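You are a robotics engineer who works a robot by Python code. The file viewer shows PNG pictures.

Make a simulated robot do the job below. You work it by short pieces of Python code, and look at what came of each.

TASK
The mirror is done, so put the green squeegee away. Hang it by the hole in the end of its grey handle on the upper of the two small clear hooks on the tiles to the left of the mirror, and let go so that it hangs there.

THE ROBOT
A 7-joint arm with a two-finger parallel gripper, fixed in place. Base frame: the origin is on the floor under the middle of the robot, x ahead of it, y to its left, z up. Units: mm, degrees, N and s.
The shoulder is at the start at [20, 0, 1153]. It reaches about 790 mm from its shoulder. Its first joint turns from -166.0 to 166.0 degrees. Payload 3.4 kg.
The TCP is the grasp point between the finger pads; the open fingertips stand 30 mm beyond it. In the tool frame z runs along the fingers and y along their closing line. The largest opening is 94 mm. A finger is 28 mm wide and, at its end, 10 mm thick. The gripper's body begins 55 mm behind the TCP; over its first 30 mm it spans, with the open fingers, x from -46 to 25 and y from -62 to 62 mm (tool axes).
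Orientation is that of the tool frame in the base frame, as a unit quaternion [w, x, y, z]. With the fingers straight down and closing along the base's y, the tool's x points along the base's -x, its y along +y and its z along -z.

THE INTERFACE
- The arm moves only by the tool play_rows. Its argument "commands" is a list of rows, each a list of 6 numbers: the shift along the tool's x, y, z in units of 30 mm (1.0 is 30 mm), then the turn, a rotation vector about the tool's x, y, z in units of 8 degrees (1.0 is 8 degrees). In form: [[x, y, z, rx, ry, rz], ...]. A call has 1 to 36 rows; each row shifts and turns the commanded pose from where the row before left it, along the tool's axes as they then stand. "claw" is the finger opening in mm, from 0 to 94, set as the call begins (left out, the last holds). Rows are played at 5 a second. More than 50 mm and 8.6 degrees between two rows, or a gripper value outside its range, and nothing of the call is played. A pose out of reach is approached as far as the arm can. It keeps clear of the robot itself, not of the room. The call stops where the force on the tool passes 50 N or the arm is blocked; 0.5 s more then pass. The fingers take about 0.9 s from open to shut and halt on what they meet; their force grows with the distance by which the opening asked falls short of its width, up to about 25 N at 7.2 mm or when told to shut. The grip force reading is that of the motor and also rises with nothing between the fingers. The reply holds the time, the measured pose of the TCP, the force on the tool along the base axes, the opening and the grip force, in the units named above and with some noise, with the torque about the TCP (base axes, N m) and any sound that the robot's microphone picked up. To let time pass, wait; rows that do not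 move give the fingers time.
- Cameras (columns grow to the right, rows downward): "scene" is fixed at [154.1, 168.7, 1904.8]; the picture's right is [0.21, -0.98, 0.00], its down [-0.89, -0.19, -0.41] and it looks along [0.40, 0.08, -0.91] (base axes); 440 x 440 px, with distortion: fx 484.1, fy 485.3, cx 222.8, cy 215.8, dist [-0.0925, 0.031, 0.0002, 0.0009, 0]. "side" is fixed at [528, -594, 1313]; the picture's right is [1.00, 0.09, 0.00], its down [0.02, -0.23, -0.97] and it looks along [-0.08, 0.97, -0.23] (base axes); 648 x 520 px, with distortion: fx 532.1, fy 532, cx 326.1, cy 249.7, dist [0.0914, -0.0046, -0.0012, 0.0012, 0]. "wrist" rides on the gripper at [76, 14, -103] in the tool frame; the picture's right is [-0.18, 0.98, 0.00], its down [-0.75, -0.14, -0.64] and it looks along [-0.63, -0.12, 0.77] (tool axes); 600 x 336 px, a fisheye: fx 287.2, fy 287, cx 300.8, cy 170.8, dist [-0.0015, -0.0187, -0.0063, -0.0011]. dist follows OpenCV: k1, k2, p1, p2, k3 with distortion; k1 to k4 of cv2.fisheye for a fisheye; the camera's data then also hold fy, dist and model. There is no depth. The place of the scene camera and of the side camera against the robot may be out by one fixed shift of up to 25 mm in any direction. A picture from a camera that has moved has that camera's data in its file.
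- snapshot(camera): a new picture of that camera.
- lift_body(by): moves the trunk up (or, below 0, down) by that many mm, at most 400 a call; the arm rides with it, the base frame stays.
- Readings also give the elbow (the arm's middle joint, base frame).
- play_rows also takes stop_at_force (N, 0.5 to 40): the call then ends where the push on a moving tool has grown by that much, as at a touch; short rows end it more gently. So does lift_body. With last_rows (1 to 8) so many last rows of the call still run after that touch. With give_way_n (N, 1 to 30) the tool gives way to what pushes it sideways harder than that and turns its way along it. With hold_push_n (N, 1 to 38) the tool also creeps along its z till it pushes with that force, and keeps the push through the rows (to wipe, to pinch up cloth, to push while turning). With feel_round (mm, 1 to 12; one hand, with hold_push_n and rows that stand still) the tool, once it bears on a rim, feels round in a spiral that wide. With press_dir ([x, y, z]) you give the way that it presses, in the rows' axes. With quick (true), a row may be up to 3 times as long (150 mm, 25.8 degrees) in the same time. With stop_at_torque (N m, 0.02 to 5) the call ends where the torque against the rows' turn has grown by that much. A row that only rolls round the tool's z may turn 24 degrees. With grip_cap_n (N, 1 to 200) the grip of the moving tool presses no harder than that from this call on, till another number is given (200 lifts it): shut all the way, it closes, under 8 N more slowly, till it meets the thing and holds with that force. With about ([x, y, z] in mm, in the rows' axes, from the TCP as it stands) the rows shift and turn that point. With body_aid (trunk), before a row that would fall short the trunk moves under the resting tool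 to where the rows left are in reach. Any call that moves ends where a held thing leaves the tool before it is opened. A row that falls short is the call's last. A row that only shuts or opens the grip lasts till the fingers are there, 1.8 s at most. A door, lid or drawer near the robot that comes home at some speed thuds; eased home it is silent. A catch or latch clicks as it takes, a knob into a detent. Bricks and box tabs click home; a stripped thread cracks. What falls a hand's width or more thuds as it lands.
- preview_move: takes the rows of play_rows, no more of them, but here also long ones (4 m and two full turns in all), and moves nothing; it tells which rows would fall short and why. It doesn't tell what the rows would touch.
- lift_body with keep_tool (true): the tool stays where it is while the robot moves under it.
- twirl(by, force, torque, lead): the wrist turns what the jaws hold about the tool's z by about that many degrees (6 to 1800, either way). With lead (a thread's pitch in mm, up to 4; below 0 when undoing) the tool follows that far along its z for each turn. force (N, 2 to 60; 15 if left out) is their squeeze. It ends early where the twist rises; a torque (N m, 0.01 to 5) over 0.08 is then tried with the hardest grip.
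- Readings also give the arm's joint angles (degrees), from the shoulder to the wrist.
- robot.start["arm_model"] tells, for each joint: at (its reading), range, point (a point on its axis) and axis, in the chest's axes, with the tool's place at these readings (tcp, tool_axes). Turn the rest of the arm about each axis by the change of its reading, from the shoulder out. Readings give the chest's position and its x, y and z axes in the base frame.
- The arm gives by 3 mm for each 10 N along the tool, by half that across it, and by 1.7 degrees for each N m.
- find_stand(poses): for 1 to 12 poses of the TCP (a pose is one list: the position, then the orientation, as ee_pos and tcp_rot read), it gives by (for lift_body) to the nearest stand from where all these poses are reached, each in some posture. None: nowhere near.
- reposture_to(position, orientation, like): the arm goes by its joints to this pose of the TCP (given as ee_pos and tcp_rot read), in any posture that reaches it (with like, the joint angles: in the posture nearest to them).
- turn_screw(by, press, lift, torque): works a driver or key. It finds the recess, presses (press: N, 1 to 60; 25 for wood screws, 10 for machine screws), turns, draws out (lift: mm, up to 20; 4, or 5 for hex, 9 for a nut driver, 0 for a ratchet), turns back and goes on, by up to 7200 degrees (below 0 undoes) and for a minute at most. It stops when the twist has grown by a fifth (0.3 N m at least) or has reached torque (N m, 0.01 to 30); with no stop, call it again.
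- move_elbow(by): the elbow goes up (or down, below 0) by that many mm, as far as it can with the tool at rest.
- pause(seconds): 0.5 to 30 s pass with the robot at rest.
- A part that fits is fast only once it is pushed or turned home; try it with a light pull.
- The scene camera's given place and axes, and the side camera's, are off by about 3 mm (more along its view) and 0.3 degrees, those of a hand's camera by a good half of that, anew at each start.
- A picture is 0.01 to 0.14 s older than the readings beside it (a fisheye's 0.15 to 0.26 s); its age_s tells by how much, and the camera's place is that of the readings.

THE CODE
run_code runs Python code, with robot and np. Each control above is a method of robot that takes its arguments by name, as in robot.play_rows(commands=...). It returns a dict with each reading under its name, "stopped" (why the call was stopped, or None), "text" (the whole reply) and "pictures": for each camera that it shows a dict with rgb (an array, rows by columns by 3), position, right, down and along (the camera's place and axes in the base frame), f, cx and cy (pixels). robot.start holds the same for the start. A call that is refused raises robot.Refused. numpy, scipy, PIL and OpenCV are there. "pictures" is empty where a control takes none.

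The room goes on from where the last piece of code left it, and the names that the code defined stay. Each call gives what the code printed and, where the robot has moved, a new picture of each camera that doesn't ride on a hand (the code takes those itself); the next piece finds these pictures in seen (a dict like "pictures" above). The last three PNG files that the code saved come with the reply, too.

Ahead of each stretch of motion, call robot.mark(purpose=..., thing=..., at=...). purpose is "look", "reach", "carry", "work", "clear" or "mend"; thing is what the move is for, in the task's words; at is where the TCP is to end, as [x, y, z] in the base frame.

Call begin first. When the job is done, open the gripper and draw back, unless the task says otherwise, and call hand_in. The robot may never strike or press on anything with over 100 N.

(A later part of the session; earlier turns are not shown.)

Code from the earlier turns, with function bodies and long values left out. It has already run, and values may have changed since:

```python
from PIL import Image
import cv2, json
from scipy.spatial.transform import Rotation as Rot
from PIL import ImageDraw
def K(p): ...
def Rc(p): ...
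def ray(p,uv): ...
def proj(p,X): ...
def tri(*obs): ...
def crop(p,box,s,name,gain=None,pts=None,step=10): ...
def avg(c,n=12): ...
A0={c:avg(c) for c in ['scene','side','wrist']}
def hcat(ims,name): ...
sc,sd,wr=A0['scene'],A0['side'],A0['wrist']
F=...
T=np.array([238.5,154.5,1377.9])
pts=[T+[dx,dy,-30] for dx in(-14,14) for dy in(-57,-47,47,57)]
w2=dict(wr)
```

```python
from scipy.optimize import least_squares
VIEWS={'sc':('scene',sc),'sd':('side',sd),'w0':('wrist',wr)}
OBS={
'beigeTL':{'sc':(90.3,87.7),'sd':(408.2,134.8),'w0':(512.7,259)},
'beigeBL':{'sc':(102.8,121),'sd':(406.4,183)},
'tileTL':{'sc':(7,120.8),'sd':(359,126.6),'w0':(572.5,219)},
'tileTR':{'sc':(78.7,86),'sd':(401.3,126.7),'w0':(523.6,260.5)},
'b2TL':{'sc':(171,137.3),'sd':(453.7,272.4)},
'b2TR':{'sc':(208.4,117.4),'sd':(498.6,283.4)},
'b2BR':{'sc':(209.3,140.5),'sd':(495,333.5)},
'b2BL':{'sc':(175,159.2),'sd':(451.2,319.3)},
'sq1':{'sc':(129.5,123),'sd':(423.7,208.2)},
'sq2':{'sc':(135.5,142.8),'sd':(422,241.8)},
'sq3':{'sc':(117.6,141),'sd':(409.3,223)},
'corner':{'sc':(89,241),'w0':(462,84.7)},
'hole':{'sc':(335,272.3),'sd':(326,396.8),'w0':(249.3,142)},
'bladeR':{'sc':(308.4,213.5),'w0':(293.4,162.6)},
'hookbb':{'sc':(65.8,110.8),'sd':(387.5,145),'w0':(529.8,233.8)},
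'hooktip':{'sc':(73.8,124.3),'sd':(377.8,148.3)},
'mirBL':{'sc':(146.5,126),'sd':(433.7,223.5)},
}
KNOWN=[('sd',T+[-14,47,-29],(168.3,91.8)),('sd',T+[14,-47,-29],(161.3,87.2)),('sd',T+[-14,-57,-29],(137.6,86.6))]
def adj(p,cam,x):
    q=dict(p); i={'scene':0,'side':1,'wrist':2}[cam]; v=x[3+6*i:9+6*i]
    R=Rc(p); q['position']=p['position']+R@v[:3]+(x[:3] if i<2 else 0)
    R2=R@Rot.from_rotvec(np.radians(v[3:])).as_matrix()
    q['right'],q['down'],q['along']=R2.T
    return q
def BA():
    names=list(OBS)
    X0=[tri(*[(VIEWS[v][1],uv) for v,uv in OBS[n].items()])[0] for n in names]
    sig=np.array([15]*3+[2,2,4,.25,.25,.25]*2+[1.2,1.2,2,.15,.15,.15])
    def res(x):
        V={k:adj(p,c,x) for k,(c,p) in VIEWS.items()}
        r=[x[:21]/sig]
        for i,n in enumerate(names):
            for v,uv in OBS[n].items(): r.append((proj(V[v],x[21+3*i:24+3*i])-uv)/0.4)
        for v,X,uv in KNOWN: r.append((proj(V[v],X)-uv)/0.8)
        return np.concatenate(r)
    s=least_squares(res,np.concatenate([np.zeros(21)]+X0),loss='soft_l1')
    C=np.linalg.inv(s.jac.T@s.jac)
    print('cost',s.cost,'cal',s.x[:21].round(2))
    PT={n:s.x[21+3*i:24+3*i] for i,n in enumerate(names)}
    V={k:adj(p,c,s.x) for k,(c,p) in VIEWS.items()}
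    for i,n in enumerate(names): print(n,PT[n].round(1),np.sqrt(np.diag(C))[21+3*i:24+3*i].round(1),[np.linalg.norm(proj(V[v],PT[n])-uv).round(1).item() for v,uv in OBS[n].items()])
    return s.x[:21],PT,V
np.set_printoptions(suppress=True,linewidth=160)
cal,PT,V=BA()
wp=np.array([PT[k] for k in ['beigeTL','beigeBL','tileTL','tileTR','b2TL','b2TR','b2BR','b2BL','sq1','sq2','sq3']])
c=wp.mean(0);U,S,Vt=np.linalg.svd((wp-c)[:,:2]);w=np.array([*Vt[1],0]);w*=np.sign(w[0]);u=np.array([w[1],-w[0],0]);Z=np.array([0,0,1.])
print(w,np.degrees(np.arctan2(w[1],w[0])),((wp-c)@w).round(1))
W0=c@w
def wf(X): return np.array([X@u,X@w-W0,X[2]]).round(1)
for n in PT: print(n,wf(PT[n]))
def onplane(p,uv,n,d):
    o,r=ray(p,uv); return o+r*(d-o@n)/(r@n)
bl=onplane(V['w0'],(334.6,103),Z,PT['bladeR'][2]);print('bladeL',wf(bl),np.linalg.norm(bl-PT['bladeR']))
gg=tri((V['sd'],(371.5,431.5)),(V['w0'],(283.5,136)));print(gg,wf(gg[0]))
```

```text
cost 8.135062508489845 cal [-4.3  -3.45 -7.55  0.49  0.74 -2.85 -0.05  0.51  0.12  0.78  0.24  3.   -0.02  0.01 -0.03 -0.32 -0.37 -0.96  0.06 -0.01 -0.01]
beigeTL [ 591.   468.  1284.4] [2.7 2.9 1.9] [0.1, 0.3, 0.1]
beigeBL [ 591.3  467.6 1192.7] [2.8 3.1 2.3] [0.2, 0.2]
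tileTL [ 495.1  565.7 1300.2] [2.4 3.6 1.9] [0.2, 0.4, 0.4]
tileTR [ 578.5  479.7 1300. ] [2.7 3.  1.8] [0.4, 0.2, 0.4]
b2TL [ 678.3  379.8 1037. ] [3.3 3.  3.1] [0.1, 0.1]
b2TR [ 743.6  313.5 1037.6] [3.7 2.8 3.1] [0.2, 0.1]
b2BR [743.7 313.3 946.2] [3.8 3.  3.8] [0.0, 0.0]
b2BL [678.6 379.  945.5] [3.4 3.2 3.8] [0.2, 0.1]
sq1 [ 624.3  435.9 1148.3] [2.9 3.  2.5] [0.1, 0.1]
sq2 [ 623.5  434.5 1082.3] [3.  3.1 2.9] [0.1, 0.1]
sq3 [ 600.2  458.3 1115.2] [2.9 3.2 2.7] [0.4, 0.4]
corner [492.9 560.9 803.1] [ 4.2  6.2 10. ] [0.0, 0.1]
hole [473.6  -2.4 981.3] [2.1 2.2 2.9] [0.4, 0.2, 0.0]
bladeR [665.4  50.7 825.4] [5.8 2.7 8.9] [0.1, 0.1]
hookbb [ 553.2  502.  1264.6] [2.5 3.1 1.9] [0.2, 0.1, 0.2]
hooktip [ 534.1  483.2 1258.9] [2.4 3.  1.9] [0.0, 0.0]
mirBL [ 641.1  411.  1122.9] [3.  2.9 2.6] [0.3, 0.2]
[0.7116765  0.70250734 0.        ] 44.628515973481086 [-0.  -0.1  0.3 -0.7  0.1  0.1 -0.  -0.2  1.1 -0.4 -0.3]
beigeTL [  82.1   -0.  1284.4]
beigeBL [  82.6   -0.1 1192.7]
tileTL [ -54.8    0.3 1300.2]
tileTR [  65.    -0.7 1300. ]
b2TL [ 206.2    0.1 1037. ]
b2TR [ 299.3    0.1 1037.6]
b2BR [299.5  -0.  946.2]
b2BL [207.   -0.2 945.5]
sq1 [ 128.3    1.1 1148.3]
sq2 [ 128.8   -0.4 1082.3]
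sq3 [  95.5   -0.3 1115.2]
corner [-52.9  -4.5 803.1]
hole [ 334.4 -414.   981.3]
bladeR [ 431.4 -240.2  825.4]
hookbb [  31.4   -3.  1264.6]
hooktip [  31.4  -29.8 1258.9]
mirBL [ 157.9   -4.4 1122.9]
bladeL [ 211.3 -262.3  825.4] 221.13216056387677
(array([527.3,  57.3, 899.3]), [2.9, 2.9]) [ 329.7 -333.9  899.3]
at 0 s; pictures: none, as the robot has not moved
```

```python
crop(sc,(0,200,240,440),5,'a.png',1,None,10)
crop(sd,(160,280,400,460),5,'b.png',1,None,10)
crop(w2,(280,0,520,140),6,'c.png',1,None,10)
for uv in [(232,390),(270,378)]: print(wf(onplane(V['sd'],uv,Z,800)))
for uv in [(89,241),(104,269)]: print(wf(onplane(V['sc'],uv,Z,800)))
for uv in [(462,84.7),(441,60)]: print(wf(onplane(V['w0'],uv,Z,800)))
print('spout',wf(tri((V['sd'],(421,366)),(V['w0'],(326.5,170)))[0]))
print('lever',wf(tri((V['sd'],(433.5,324.5)),(V['w0'],(337,190.5)))[0]))
print('taptop',wf(tri((V['sd'],(463,326)),(V['w0'],(359,194)))[0]))
for uv in [(377.8,148.3),(379,151),(380.6,152),(387,150.7),(387.3,146)]: print('hook',wf(onplane(V['sd'],uv,u,31.4)))
print('lowhook',wf(tri((V['sd'],(388.7,233.5)),(V['sc'],(114,165.3)))[0]))
for uv in [(320,393.5),(322,392.5),(321,396),(335,399.5),(328,402),(349,407.5),(339,418),(371,425.5),(385,440),(371,437)]: print('handle',uv,wf(onplane(V['sd'],uv,u,333)))
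```

```text
[ -60.2 -324.5  800. ]
[ -54.3 -240.1  800. ]
[-53.1  -3.1 800. ]
[-54.7 -86.5 800. ]
[-52.8  -2.3 800. ]
[ -56.5 -107.7  800. ]
spout [ 317.7 -217.8  956.3]
lever [ 316.6 -192.6 1014.2]
taptop [ 314.2 -119.9  990.7]
hook [  31.4  -29.9 1258.9]
hook [  31.4  -26.4 1253.6]
hook [  31.4  -21.8 1251.5]
hook [  31.4   -3.7 1253.5]
hook [  31.4   -3.3 1262.6]
lowhook [  67.7  -29.7 1093.3]
handle (320, 393.5) [ 333.  -422.5  987.9]
handle (322, 392.5) [ 333.  -419.4  988.2]
handle (321, 396) [ 333.  -421.   984.1]
handle (335, 399.5) [ 333.  -398.6  971.7]
handle (328, 402) [ 333.  -409.9  972.3]
handle (349, 407.5) [ 333.  -374.9  952.3]
handle (339, 418) [ 333.  -391.8  944.1]
handle (371, 425.5) [ 333.  -334.9  911.8]
handle (385, 440) [ 333.  -307.3  879.3]
handle (371, 437) [ 333.  -334.6  894.8]
at 0 s; pictures: a.png, b.png, c.png
```

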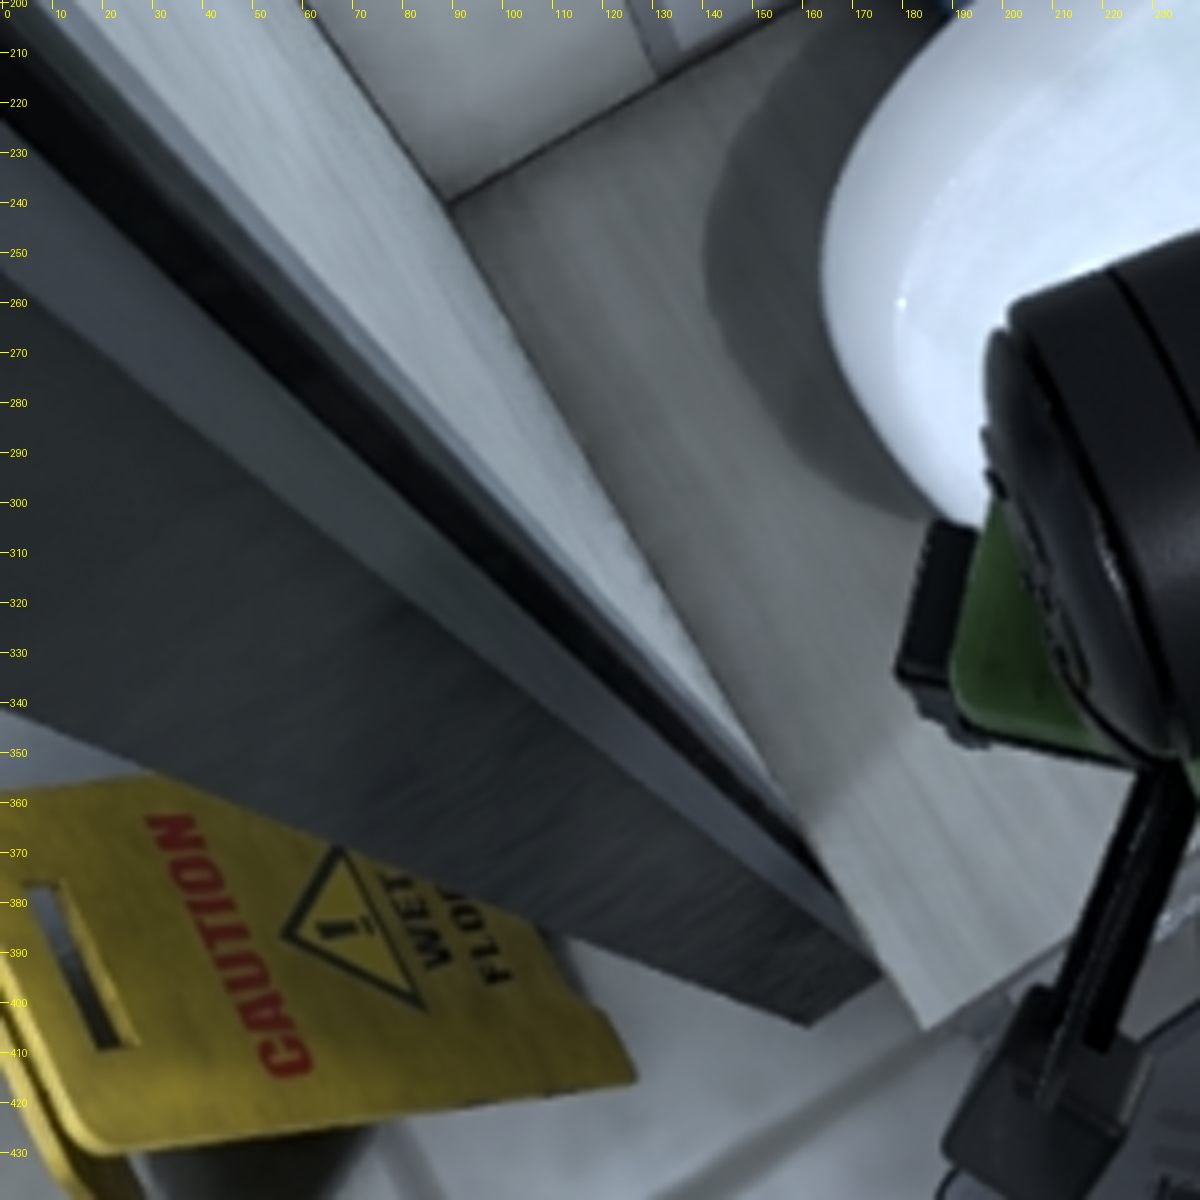

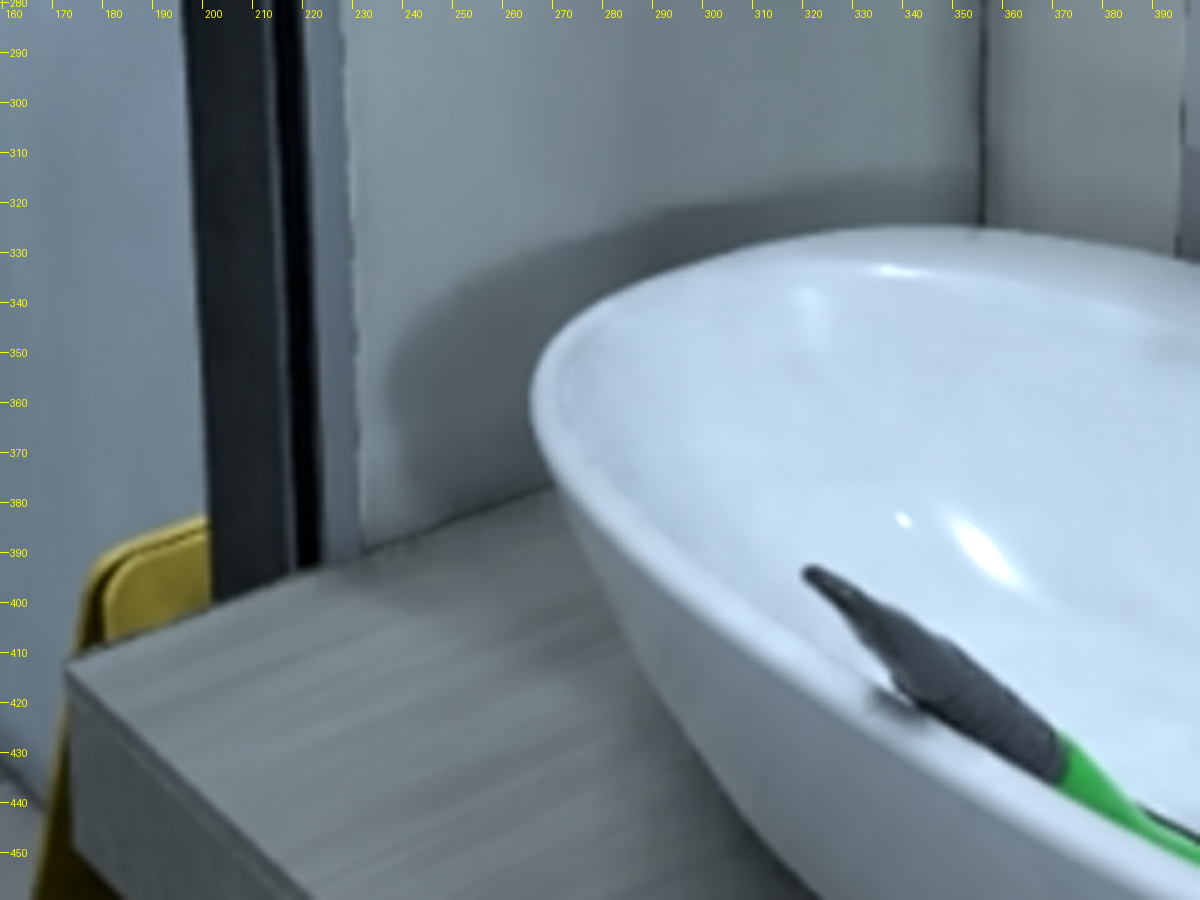

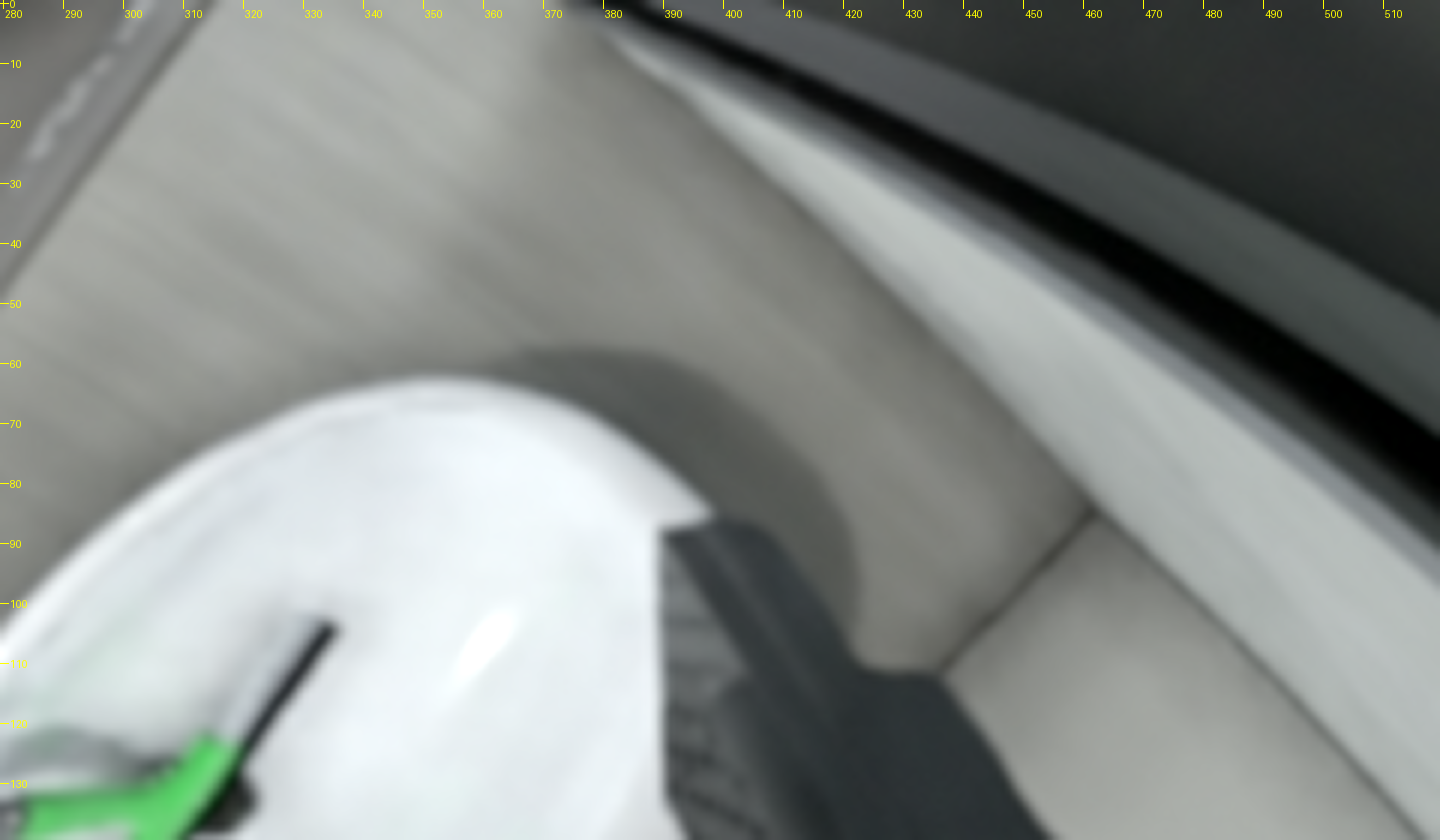

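```python
AM=robot.start['arm_model']; q0=np.array(AM['at']); RNG=np.array(AM['range'])
def fk(q,chest=np.array([1.3,1.6,1153.])):
    R=np.eye(3);t=np.zeros(3);pts=[]
    for i in range(7):
        a=np.array(AM['axis'][i]);a/=np.linalg.norm(a);p=np.array(AM['point'][i])
        pts.append(R@p+t+chest)
        Ri=Rot.from_rotvec(a*np.radians(q[i]-q0[i])).as_matrix()
        t=R@(p-Ri@p)+t;R=R@Ri
    return R@np.array(AM['tcp'])+t+chest,R@np.array(AM['tool_axes']).T,pts
def ik(p,R,qi,cz=1153.,reg=0.003):
    ch=np.array([1.3,1.6,cz])
    def res(q):
        P,RR,_=fk(q,ch); return np.concatenate([P-p,np.degrees(Rot.from_matrix(RR@R.T).as_rotvec())*3,(q-qi)*reg])
    s=least_squares(res,np.clip(qi,RNG[:,0]+.1,RNG[:,1]-.1),bounds=(RNG[:,0],RNG[:,1]))
    return s.x,np.linalg.norm(s.fun[:6])
def bf(a): return a[0]*u+(a[1]+W0)*w+a[2]*Z
def rv(ax,deg): return Rot.from_rotvec(np.array(ax)/np.linalg.norm(ax)*np.radians(deg)).as_matrix()
def quat(R):
    q=Rot.from_matrix(R).as_quat(); return [float(q[3]),*map(float,q[:3])]
def Rq(q): return Rot.from_quat([*q[1:],q[0]]).as_matrix()
hole=PT['hole']; bc=(bl+PT['bladeR'])/2
h=hole-bc; print(np.linalg.norm(h),wf(bc)); 
hh=h.copy();hh[2]=0;hh/=np.linalg.norm(hh); print(hh,np.degrees(np.arctan2(hh[1],hh[0])))
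def Rgrasp(t):
    x=hh*np.cos(np.radians(t))+Z*np.sin(np.radians(t)); z=-Z*np.cos(np.radians(t))+hh*np.sin(np.radians(t))
    return np.stack([x,np.cross(z,x),z],1)
G=bf([330,-348,916])
for t in [0,10,15,20,25,30]:
    R=Rgrasp(t);p=G-R[:,2]*15
    for cz in [1153,1200,1260]:
        q,e=ik(p,R,q0,cz);print(t,cz,q.round(0),round(e,1))
    print(robot.find_stand(poses=[[*map(float,p),*quat(R)]])['text'])
def Rhang(pitch,roll=7,yaw=0):
    z=w*np.cos(np.radians(pitch))-Z*np.sin(np.radians(pitch));x=Z*np.cos(np.radians(pitch))+w*np.sin(np.radians(pitch))
    return rv(Z,yaw)@rv(w,-roll)@np.stack([x,np.cross(z,x),z],1)
print('x.u',Rhang(0)[:,0]@u)
for pitch in [20,30,45]:
    R=Rhang(pitch);p=bf([42,-45,1175])
    for s in [1,-1]:
        for cz in [1153,1050]:
            q,e=ik(p,R,np.array([-45,40,0,50,0,30,s*165]),cz);print(pitch,cz,q.round(0),round(e,1),wf(fk(q,np.array([1.3,1.6,cz]))[2][3]))
    print(robot.find_stand(poses=[[*map(float,p),*quat(R)]])['text'])
```

```text
225.74935177538387 [ 321.4 -251.2  825.4]
[-0.6531159  -0.75725796  0.        ] -130.77694169974365
0 1153 [ -9.  59. -11.  76. -13.  45. -36.] 0.0
0 1200 [ -9.  65. -11.  74. -13.  40. -36.] 0.0
0 1260 [ -9.  74. -11.  70. -13.  36. -35.] 0.0
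by: 0.0
10 1153 [-14.  65. -17.  64. -16.  59. -30.] 0.0
10 1200 [-14.  71. -16.  62. -15.  55. -30.] 0.0
10 1260 [-13.  79. -16.  56. -15.  52. -29.] 0.0
by: 0.0
15 1153 [-15.  69. -19.  56. -19.  67. -26.] 0.0
15 1200 [-15.  75. -18.  53. -18.  63. -26.] 0.0
15 1260 [-14.  84. -17.  46. -17.  61. -26.] 0.0
by: 0.0
20 1153 [-15.  73. -20.  46. -23.  76. -22.] 0.0
20 1200 [-14.  79. -19.  43. -20.  73. -22.] 0.0
20 1260 [-13.  90. -17.  33. -16.  73. -24.] 0.0
by: None
25 1153 [-14.  79. -18.  33. -21.  87. -21.] 0.0
25 1200 [-14.  86. -17.  28. -16.  86. -24.] 0.0
25 1260 [-13.  98. -15.  14.   0.  87. -36.] 3.2
by: None
30 1153 [-15.  89. -18.  14.  -0. 101. -39.] 1.5
30 1200 [-15.  93. -18.  14.   0.  96. -37.] 5.2
30 1260 [-15.  99. -17.  14.   0.  89. -36.] 13.2
by: None
x.u -0.12186934340514748
20 1153 [-42.  47.   1.  74.   1. -11. 172.] 0.0 [  26.4 -475.6 1347.6]
20 1050 [-42.  42.   2.  62.   1.   7. 172.] 0.0 [  25.2 -495.8 1269. ]
20 1153 [ -56.   50.  -28.   74.  -12.  -12. -172.] 0.0 [ -19.9 -471.8 1339.7]
20 1050 [ -53.   43.  -26.   61.  -14.    6. -172.] 0.0 [  -5.7 -491.8 1263.9]
by: 100.0
30 1153 [-43.  48.   2.  65.   3.   7. 172.] 0.0 [  22.6 -472.9 1344.1]
30 1050 [-43.  46.   1.  46.   4.  28. 171.] 0.0 [  20.9 -480.4 1251.2]
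30 1153 [ -53.   50.  -25.   64.  -13.    6. -172.] 0.0 [ -11.  -469.9 1338.4]
30 1050 [ -48.   47.  -20.   45.  -14.   27. -172.] 0.0 [   9.1 -478.  1248.1]
by: 100.0
45 1153 [-44.  56.  -1.  39.   5.  40. 172.] 0.0 [  15.4 -448.6 1305.5]
45 1050 [-44.  58.  -3.  14.   4.  59. 172.] 16.2 [  17.5 -442.9 1191.2]
45 1153 [ -47.   57.  -16.   38.  -12.   40. -172.] 0.0 [  12.8 -447.4 1303.2]
45 1050 [ -43.   58.  -11.   14.  -12.   58. -172.] 17.1 [  27.7 -443.7 1192.3]
by: 100.0
at 0 s; pictures: scene, side
```

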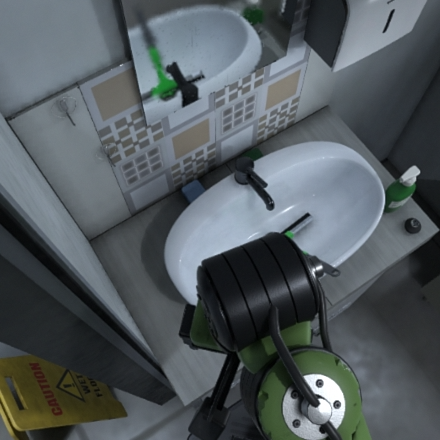

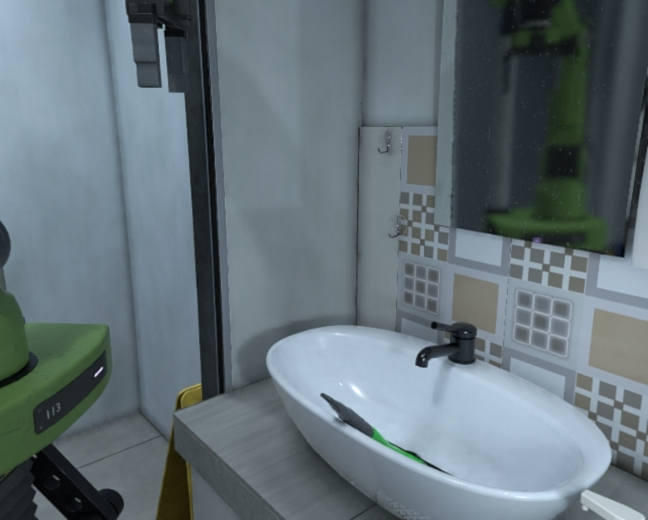

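```python
def rows_of(poses):
    rows=[]
    for (p0,R0),(p1,R1) in zip(poses[:-1],poses[1:]):
        rows.append([*map(float,R0.T@(p1-p0)/30),*map(float,np.degrees(Rot.from_matrix(R0.T@R1).as_rotvec())/8)])
    return rows
def lin(a,b,n):
    r=Rot.from_matrix(a[1].T@b[1]).as_rotvec()
    return [(a[0]+(b[0]-a[0])*i/n,a[1]@Rot.from_rotvec(r*i/n).as_matrix()) for i in range(1,n+1)]
def pose(r): return np.array(r['ee_pos']),Rq(r['tcp_rot'])
cur=pose(robot.start)
for t in [15,20,25]:
    R=Rgrasp(t);g=(G-R[:,2]*15,R);pre=(g[0]-R[:,2]*70,R)
    ps=[cur]+lin(cur,pre,4)+lin(pre,g,2)
    r=robot.preview_move(commands=rows_of(ps));print(t,r)
R=Rgrasp(15);g=(G-R[:,2]*15,R);pre=(g[0]-R[:,2]*70,R)
up=(bf([310,-380,1130]),Rgrasp(0))
for pitch in [30,45]:
    ps=[cur]+lin(cur,pre,3)+lin(pre,g,1)+lin(g,up,2)
    for i in range(1,7):
        s=i/6
        ps.append((up[0]+(bf([150,-230,1200])-up[0])*s,rv(w,-7*s)@rv(u,(90-pitch)*s)@rv(Z,-184.6*s)@up[1]))
    ps+=lin(ps[-1],(bf([42,-45,1175]),Rhang(pitch)),4)
    r=robot.preview_move(commands=rows_of(ps));print(pitch,r)
```

```text
15 {'stopped': None, 'text': 'every row is in reach', 'every row is in reach': '', 'pictures': {}}
20 {'stopped': None, 'text': 'every row is in reach', 'every row is in reach': '', 'pictures': {}}
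25 {'stopped': None, 'text': 'would fall short: row 4 (row 4: the arm is stretched; short by 12.0 mm and 2.0 degrees; another posture of the arm reaches the last pose; with body_aid the robot looks for a place from which the rows are in reach)', 'would fall short': 'row 4 (row 4: the arm is stretched; short by 12.0 mm and 2.0 degrees; another posture of the arm reaches the last pose; with body_aid the robot looks for a place from which the rows are in reach)', 'pictures': {}}
30 {'stopped': None, 'text': 'every row is in reach', 'every row is in reach': '', 'pictures': {}}
45 {'stopped': None, 'text': 'every row is in reach', 'every row is in reach': '', 'pictures': {}}
at 0 s; pictures: scene, side
```

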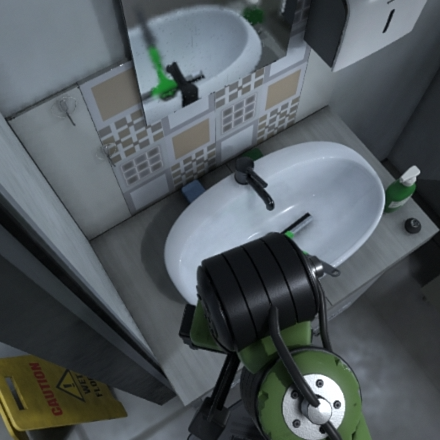

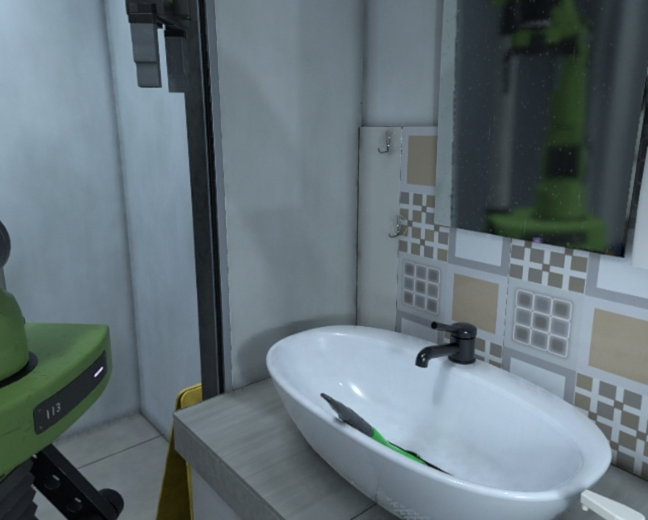

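```python
def ease(s): return s*s*(3-2*s)
def smooth(a,b,n):
    r=Rot.from_matrix(a[1].T@b[1]).as_rotvec()
    return [(a[0]+(b[0]-a[0])*ease(i/n),a[1]@Rot.from_rotvec(r*ease(i/n)).as_matrix()) for i in range(1,n+1)]
CMD=pose(robot.start)
def play(ps,**kw):
    global CMD,last
    last=robot.play_rows(commands=rows_of([CMD]+ps),**kw)
    print(last['text'])
    m=pose(last)
    print('err',(m[0]-ps[-1][0]).round(1),np.degrees(Rot.from_matrix(m[1]@ps[-1][1].T).as_rotvec()).round(2),'wf',wf(m[0]))
    CMD=ps[-1] if last['stopped'] is None else m
    return last
ax=hole-bf([330,-333.9,901]);ax/=np.linalg.norm(ax)
R=Rgrasp(19);G=hole-ax*75;g=(G-R[:,2]*19,R);pre=(g[0]-R[:,2]*55,R)
print(robot.preview_move(commands=rows_of([CMD]+smooth(CMD,pre,17)))['text'])
robot.mark(purpose='reach',thing='green squeegee',at=[float(x) for x in g[0]])
play(smooth(CMD,pre,17),claw=54)
A1={c:avg(c) for c in ['scene','side','wrist']}
crop(A1['wrist'],(0,0,600,336),3,'a.png',None,None,20)
crop(A1['side'],(260,260,480,490),5,'b.png',None,None,20)
```

```text
every row is in reach
t: 3.9
ee_pos: [523.5, 55.3, 997.1]
tcp_rot: [-0.149, -0.412, 0.897, -0.068]
wrist_force: [0.0, 0.0, 0.7]
wrist_torque: [0.0, 0.02, 0.07]
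finger_gap: 54.1
grip_force: 0.0
joint angles: [-12.5, 67.4, -17.4, 41.8, -31.1, 84.6, -14.9]
elbow: [323.0, 57.4, 1247.5]
joints allow a turn about the tool's z of: [260.0, -180.0]
trunk travel left (down, up): [-273.0, 113.0]
chest position: [1.6, 0.6, 1152.6]
chest axes: [[1.0, 0.0, -0.002], [0.0, 1.0, -0.0011], [0.002, 0.0011, 1.0]]
err [-1.5  0.2 -1.1] [ 0.15 -0.07  0.11] wf [ 328.4 -338.   997.1]
at 4 s; pictures: scene, side, a.png, b.png
```

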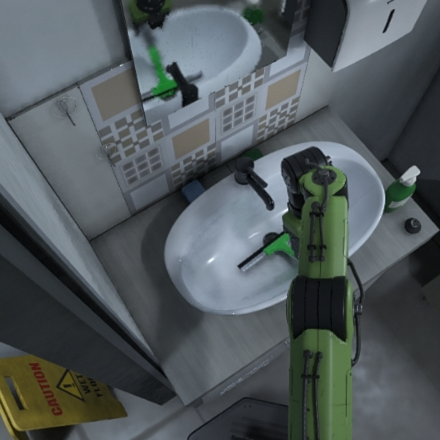

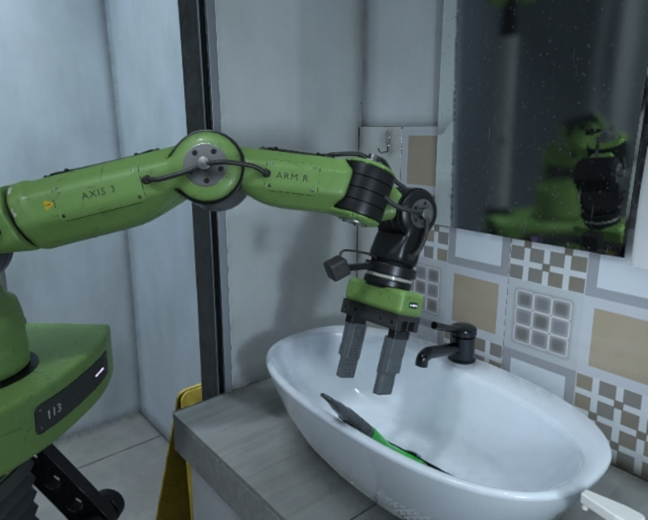

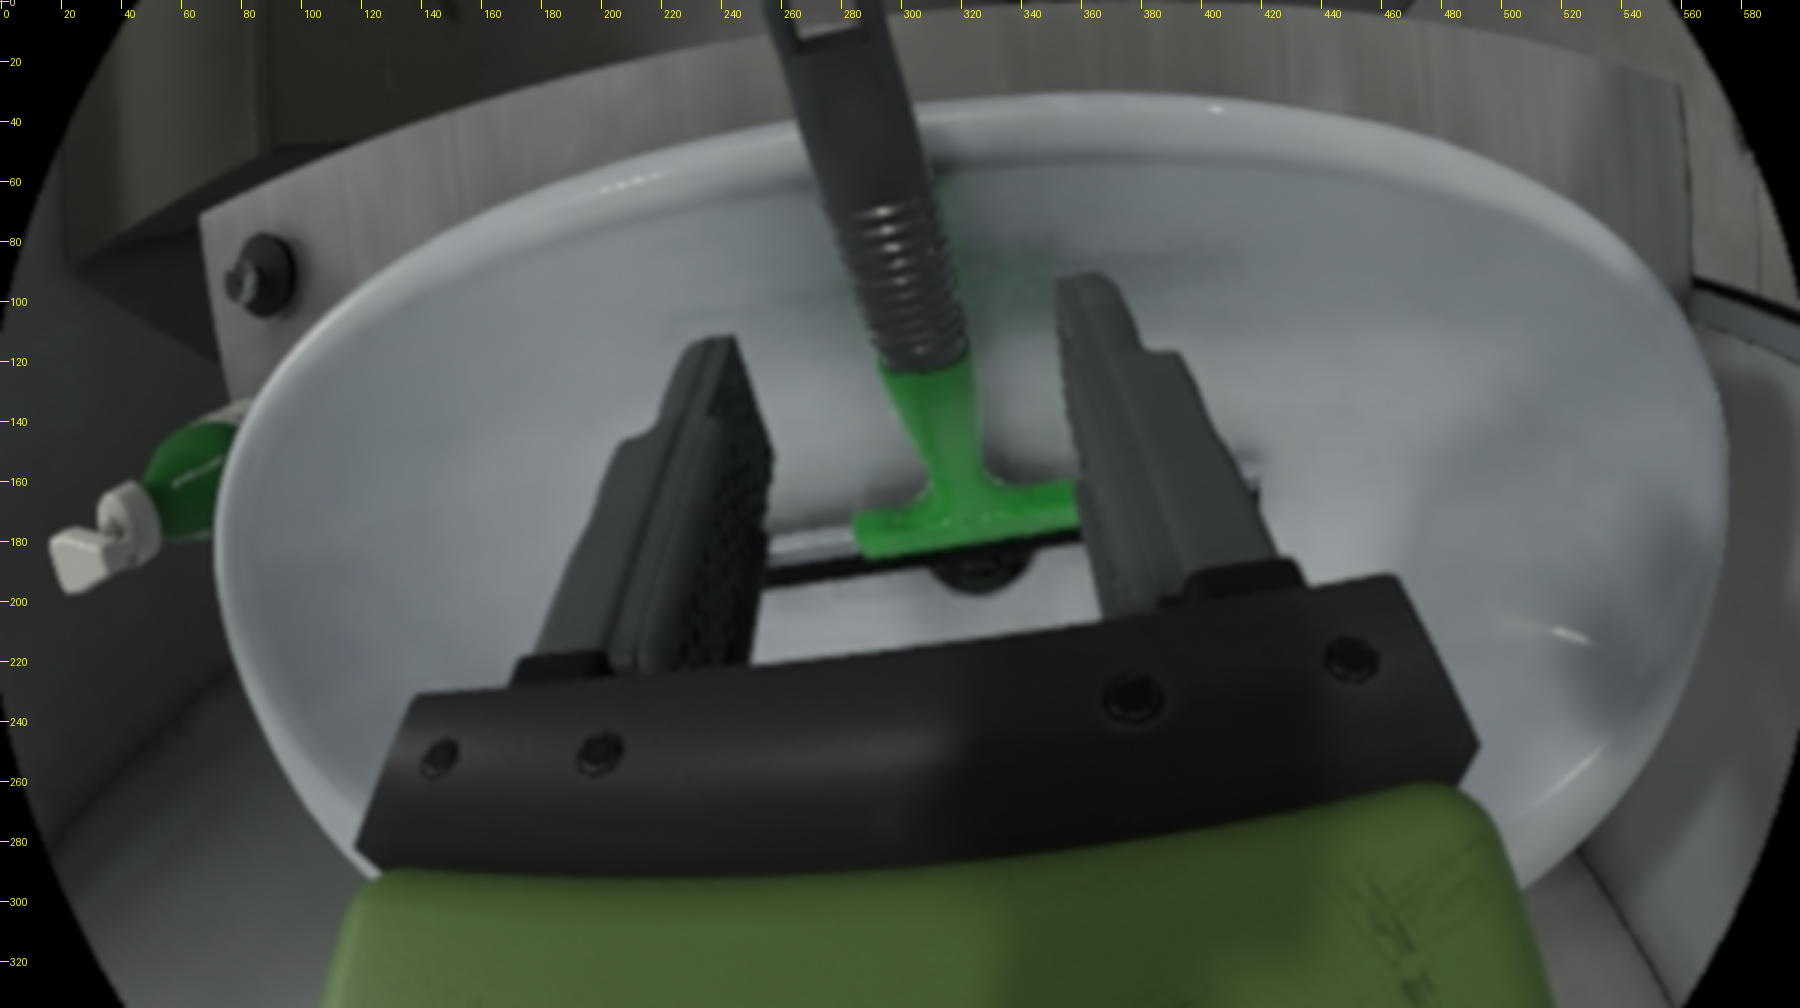

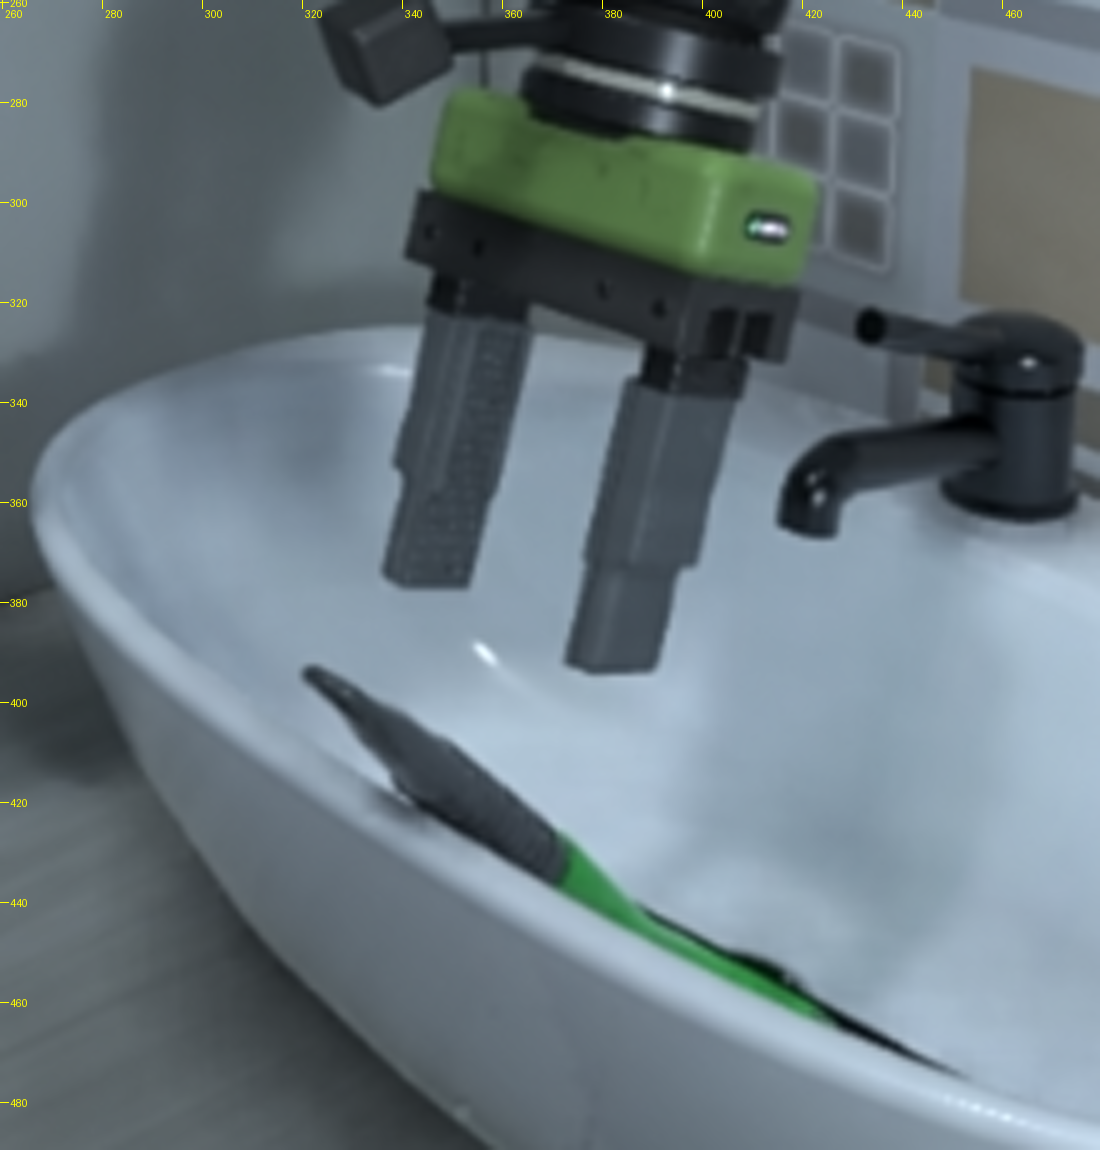

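```python
def meanpose(n=8):
    rs=[robot.snapshot(camera='scene') for i in range(n)]
    if 'ee_pos' not in rs[0]: return None
    return np.mean([r['ee_pos'] for r in rs],0),Rot.from_matrix([Rq(r['tcp_rot']) for r in rs]).mean().as_matrix()
M1=meanpose(); print(M1)
if M1 is None: M1=pose(last)
s1=adj(A1['side'],'side',cal);w1=adj(A1['wrist'],'wrist',cal);c1=adj(A1['scene'],'scene',cal)
fp=[M1[0]+M1[1]@[dx,dy,29] for dx in(-14,14) for dy in(-37,-27,27,37)]
crop(s1,(310,290,430,450),8,'a.png',1,proj(s1,fp))
w1g=dict(w1);w1g['rgb']=255*(w1['rgb']/255)**0.7
crop(w1g,(220,0,430,210),6,'b.png',1,proj(w1,fp+[hole-ax*d for d in range(0,240,20)]+[bl,PT['bladeR']]))
crop(c1,(225,215,315,305),10,'c.png',1,proj(c1,[bl]))
print(M1[1].T@(A1['wrist']['position']-M1[0]))
```

```text
None
[  75.81168064   13.49031341 -103.66031315]
at 4 s; pictures: a.png, b.png, c.png
```

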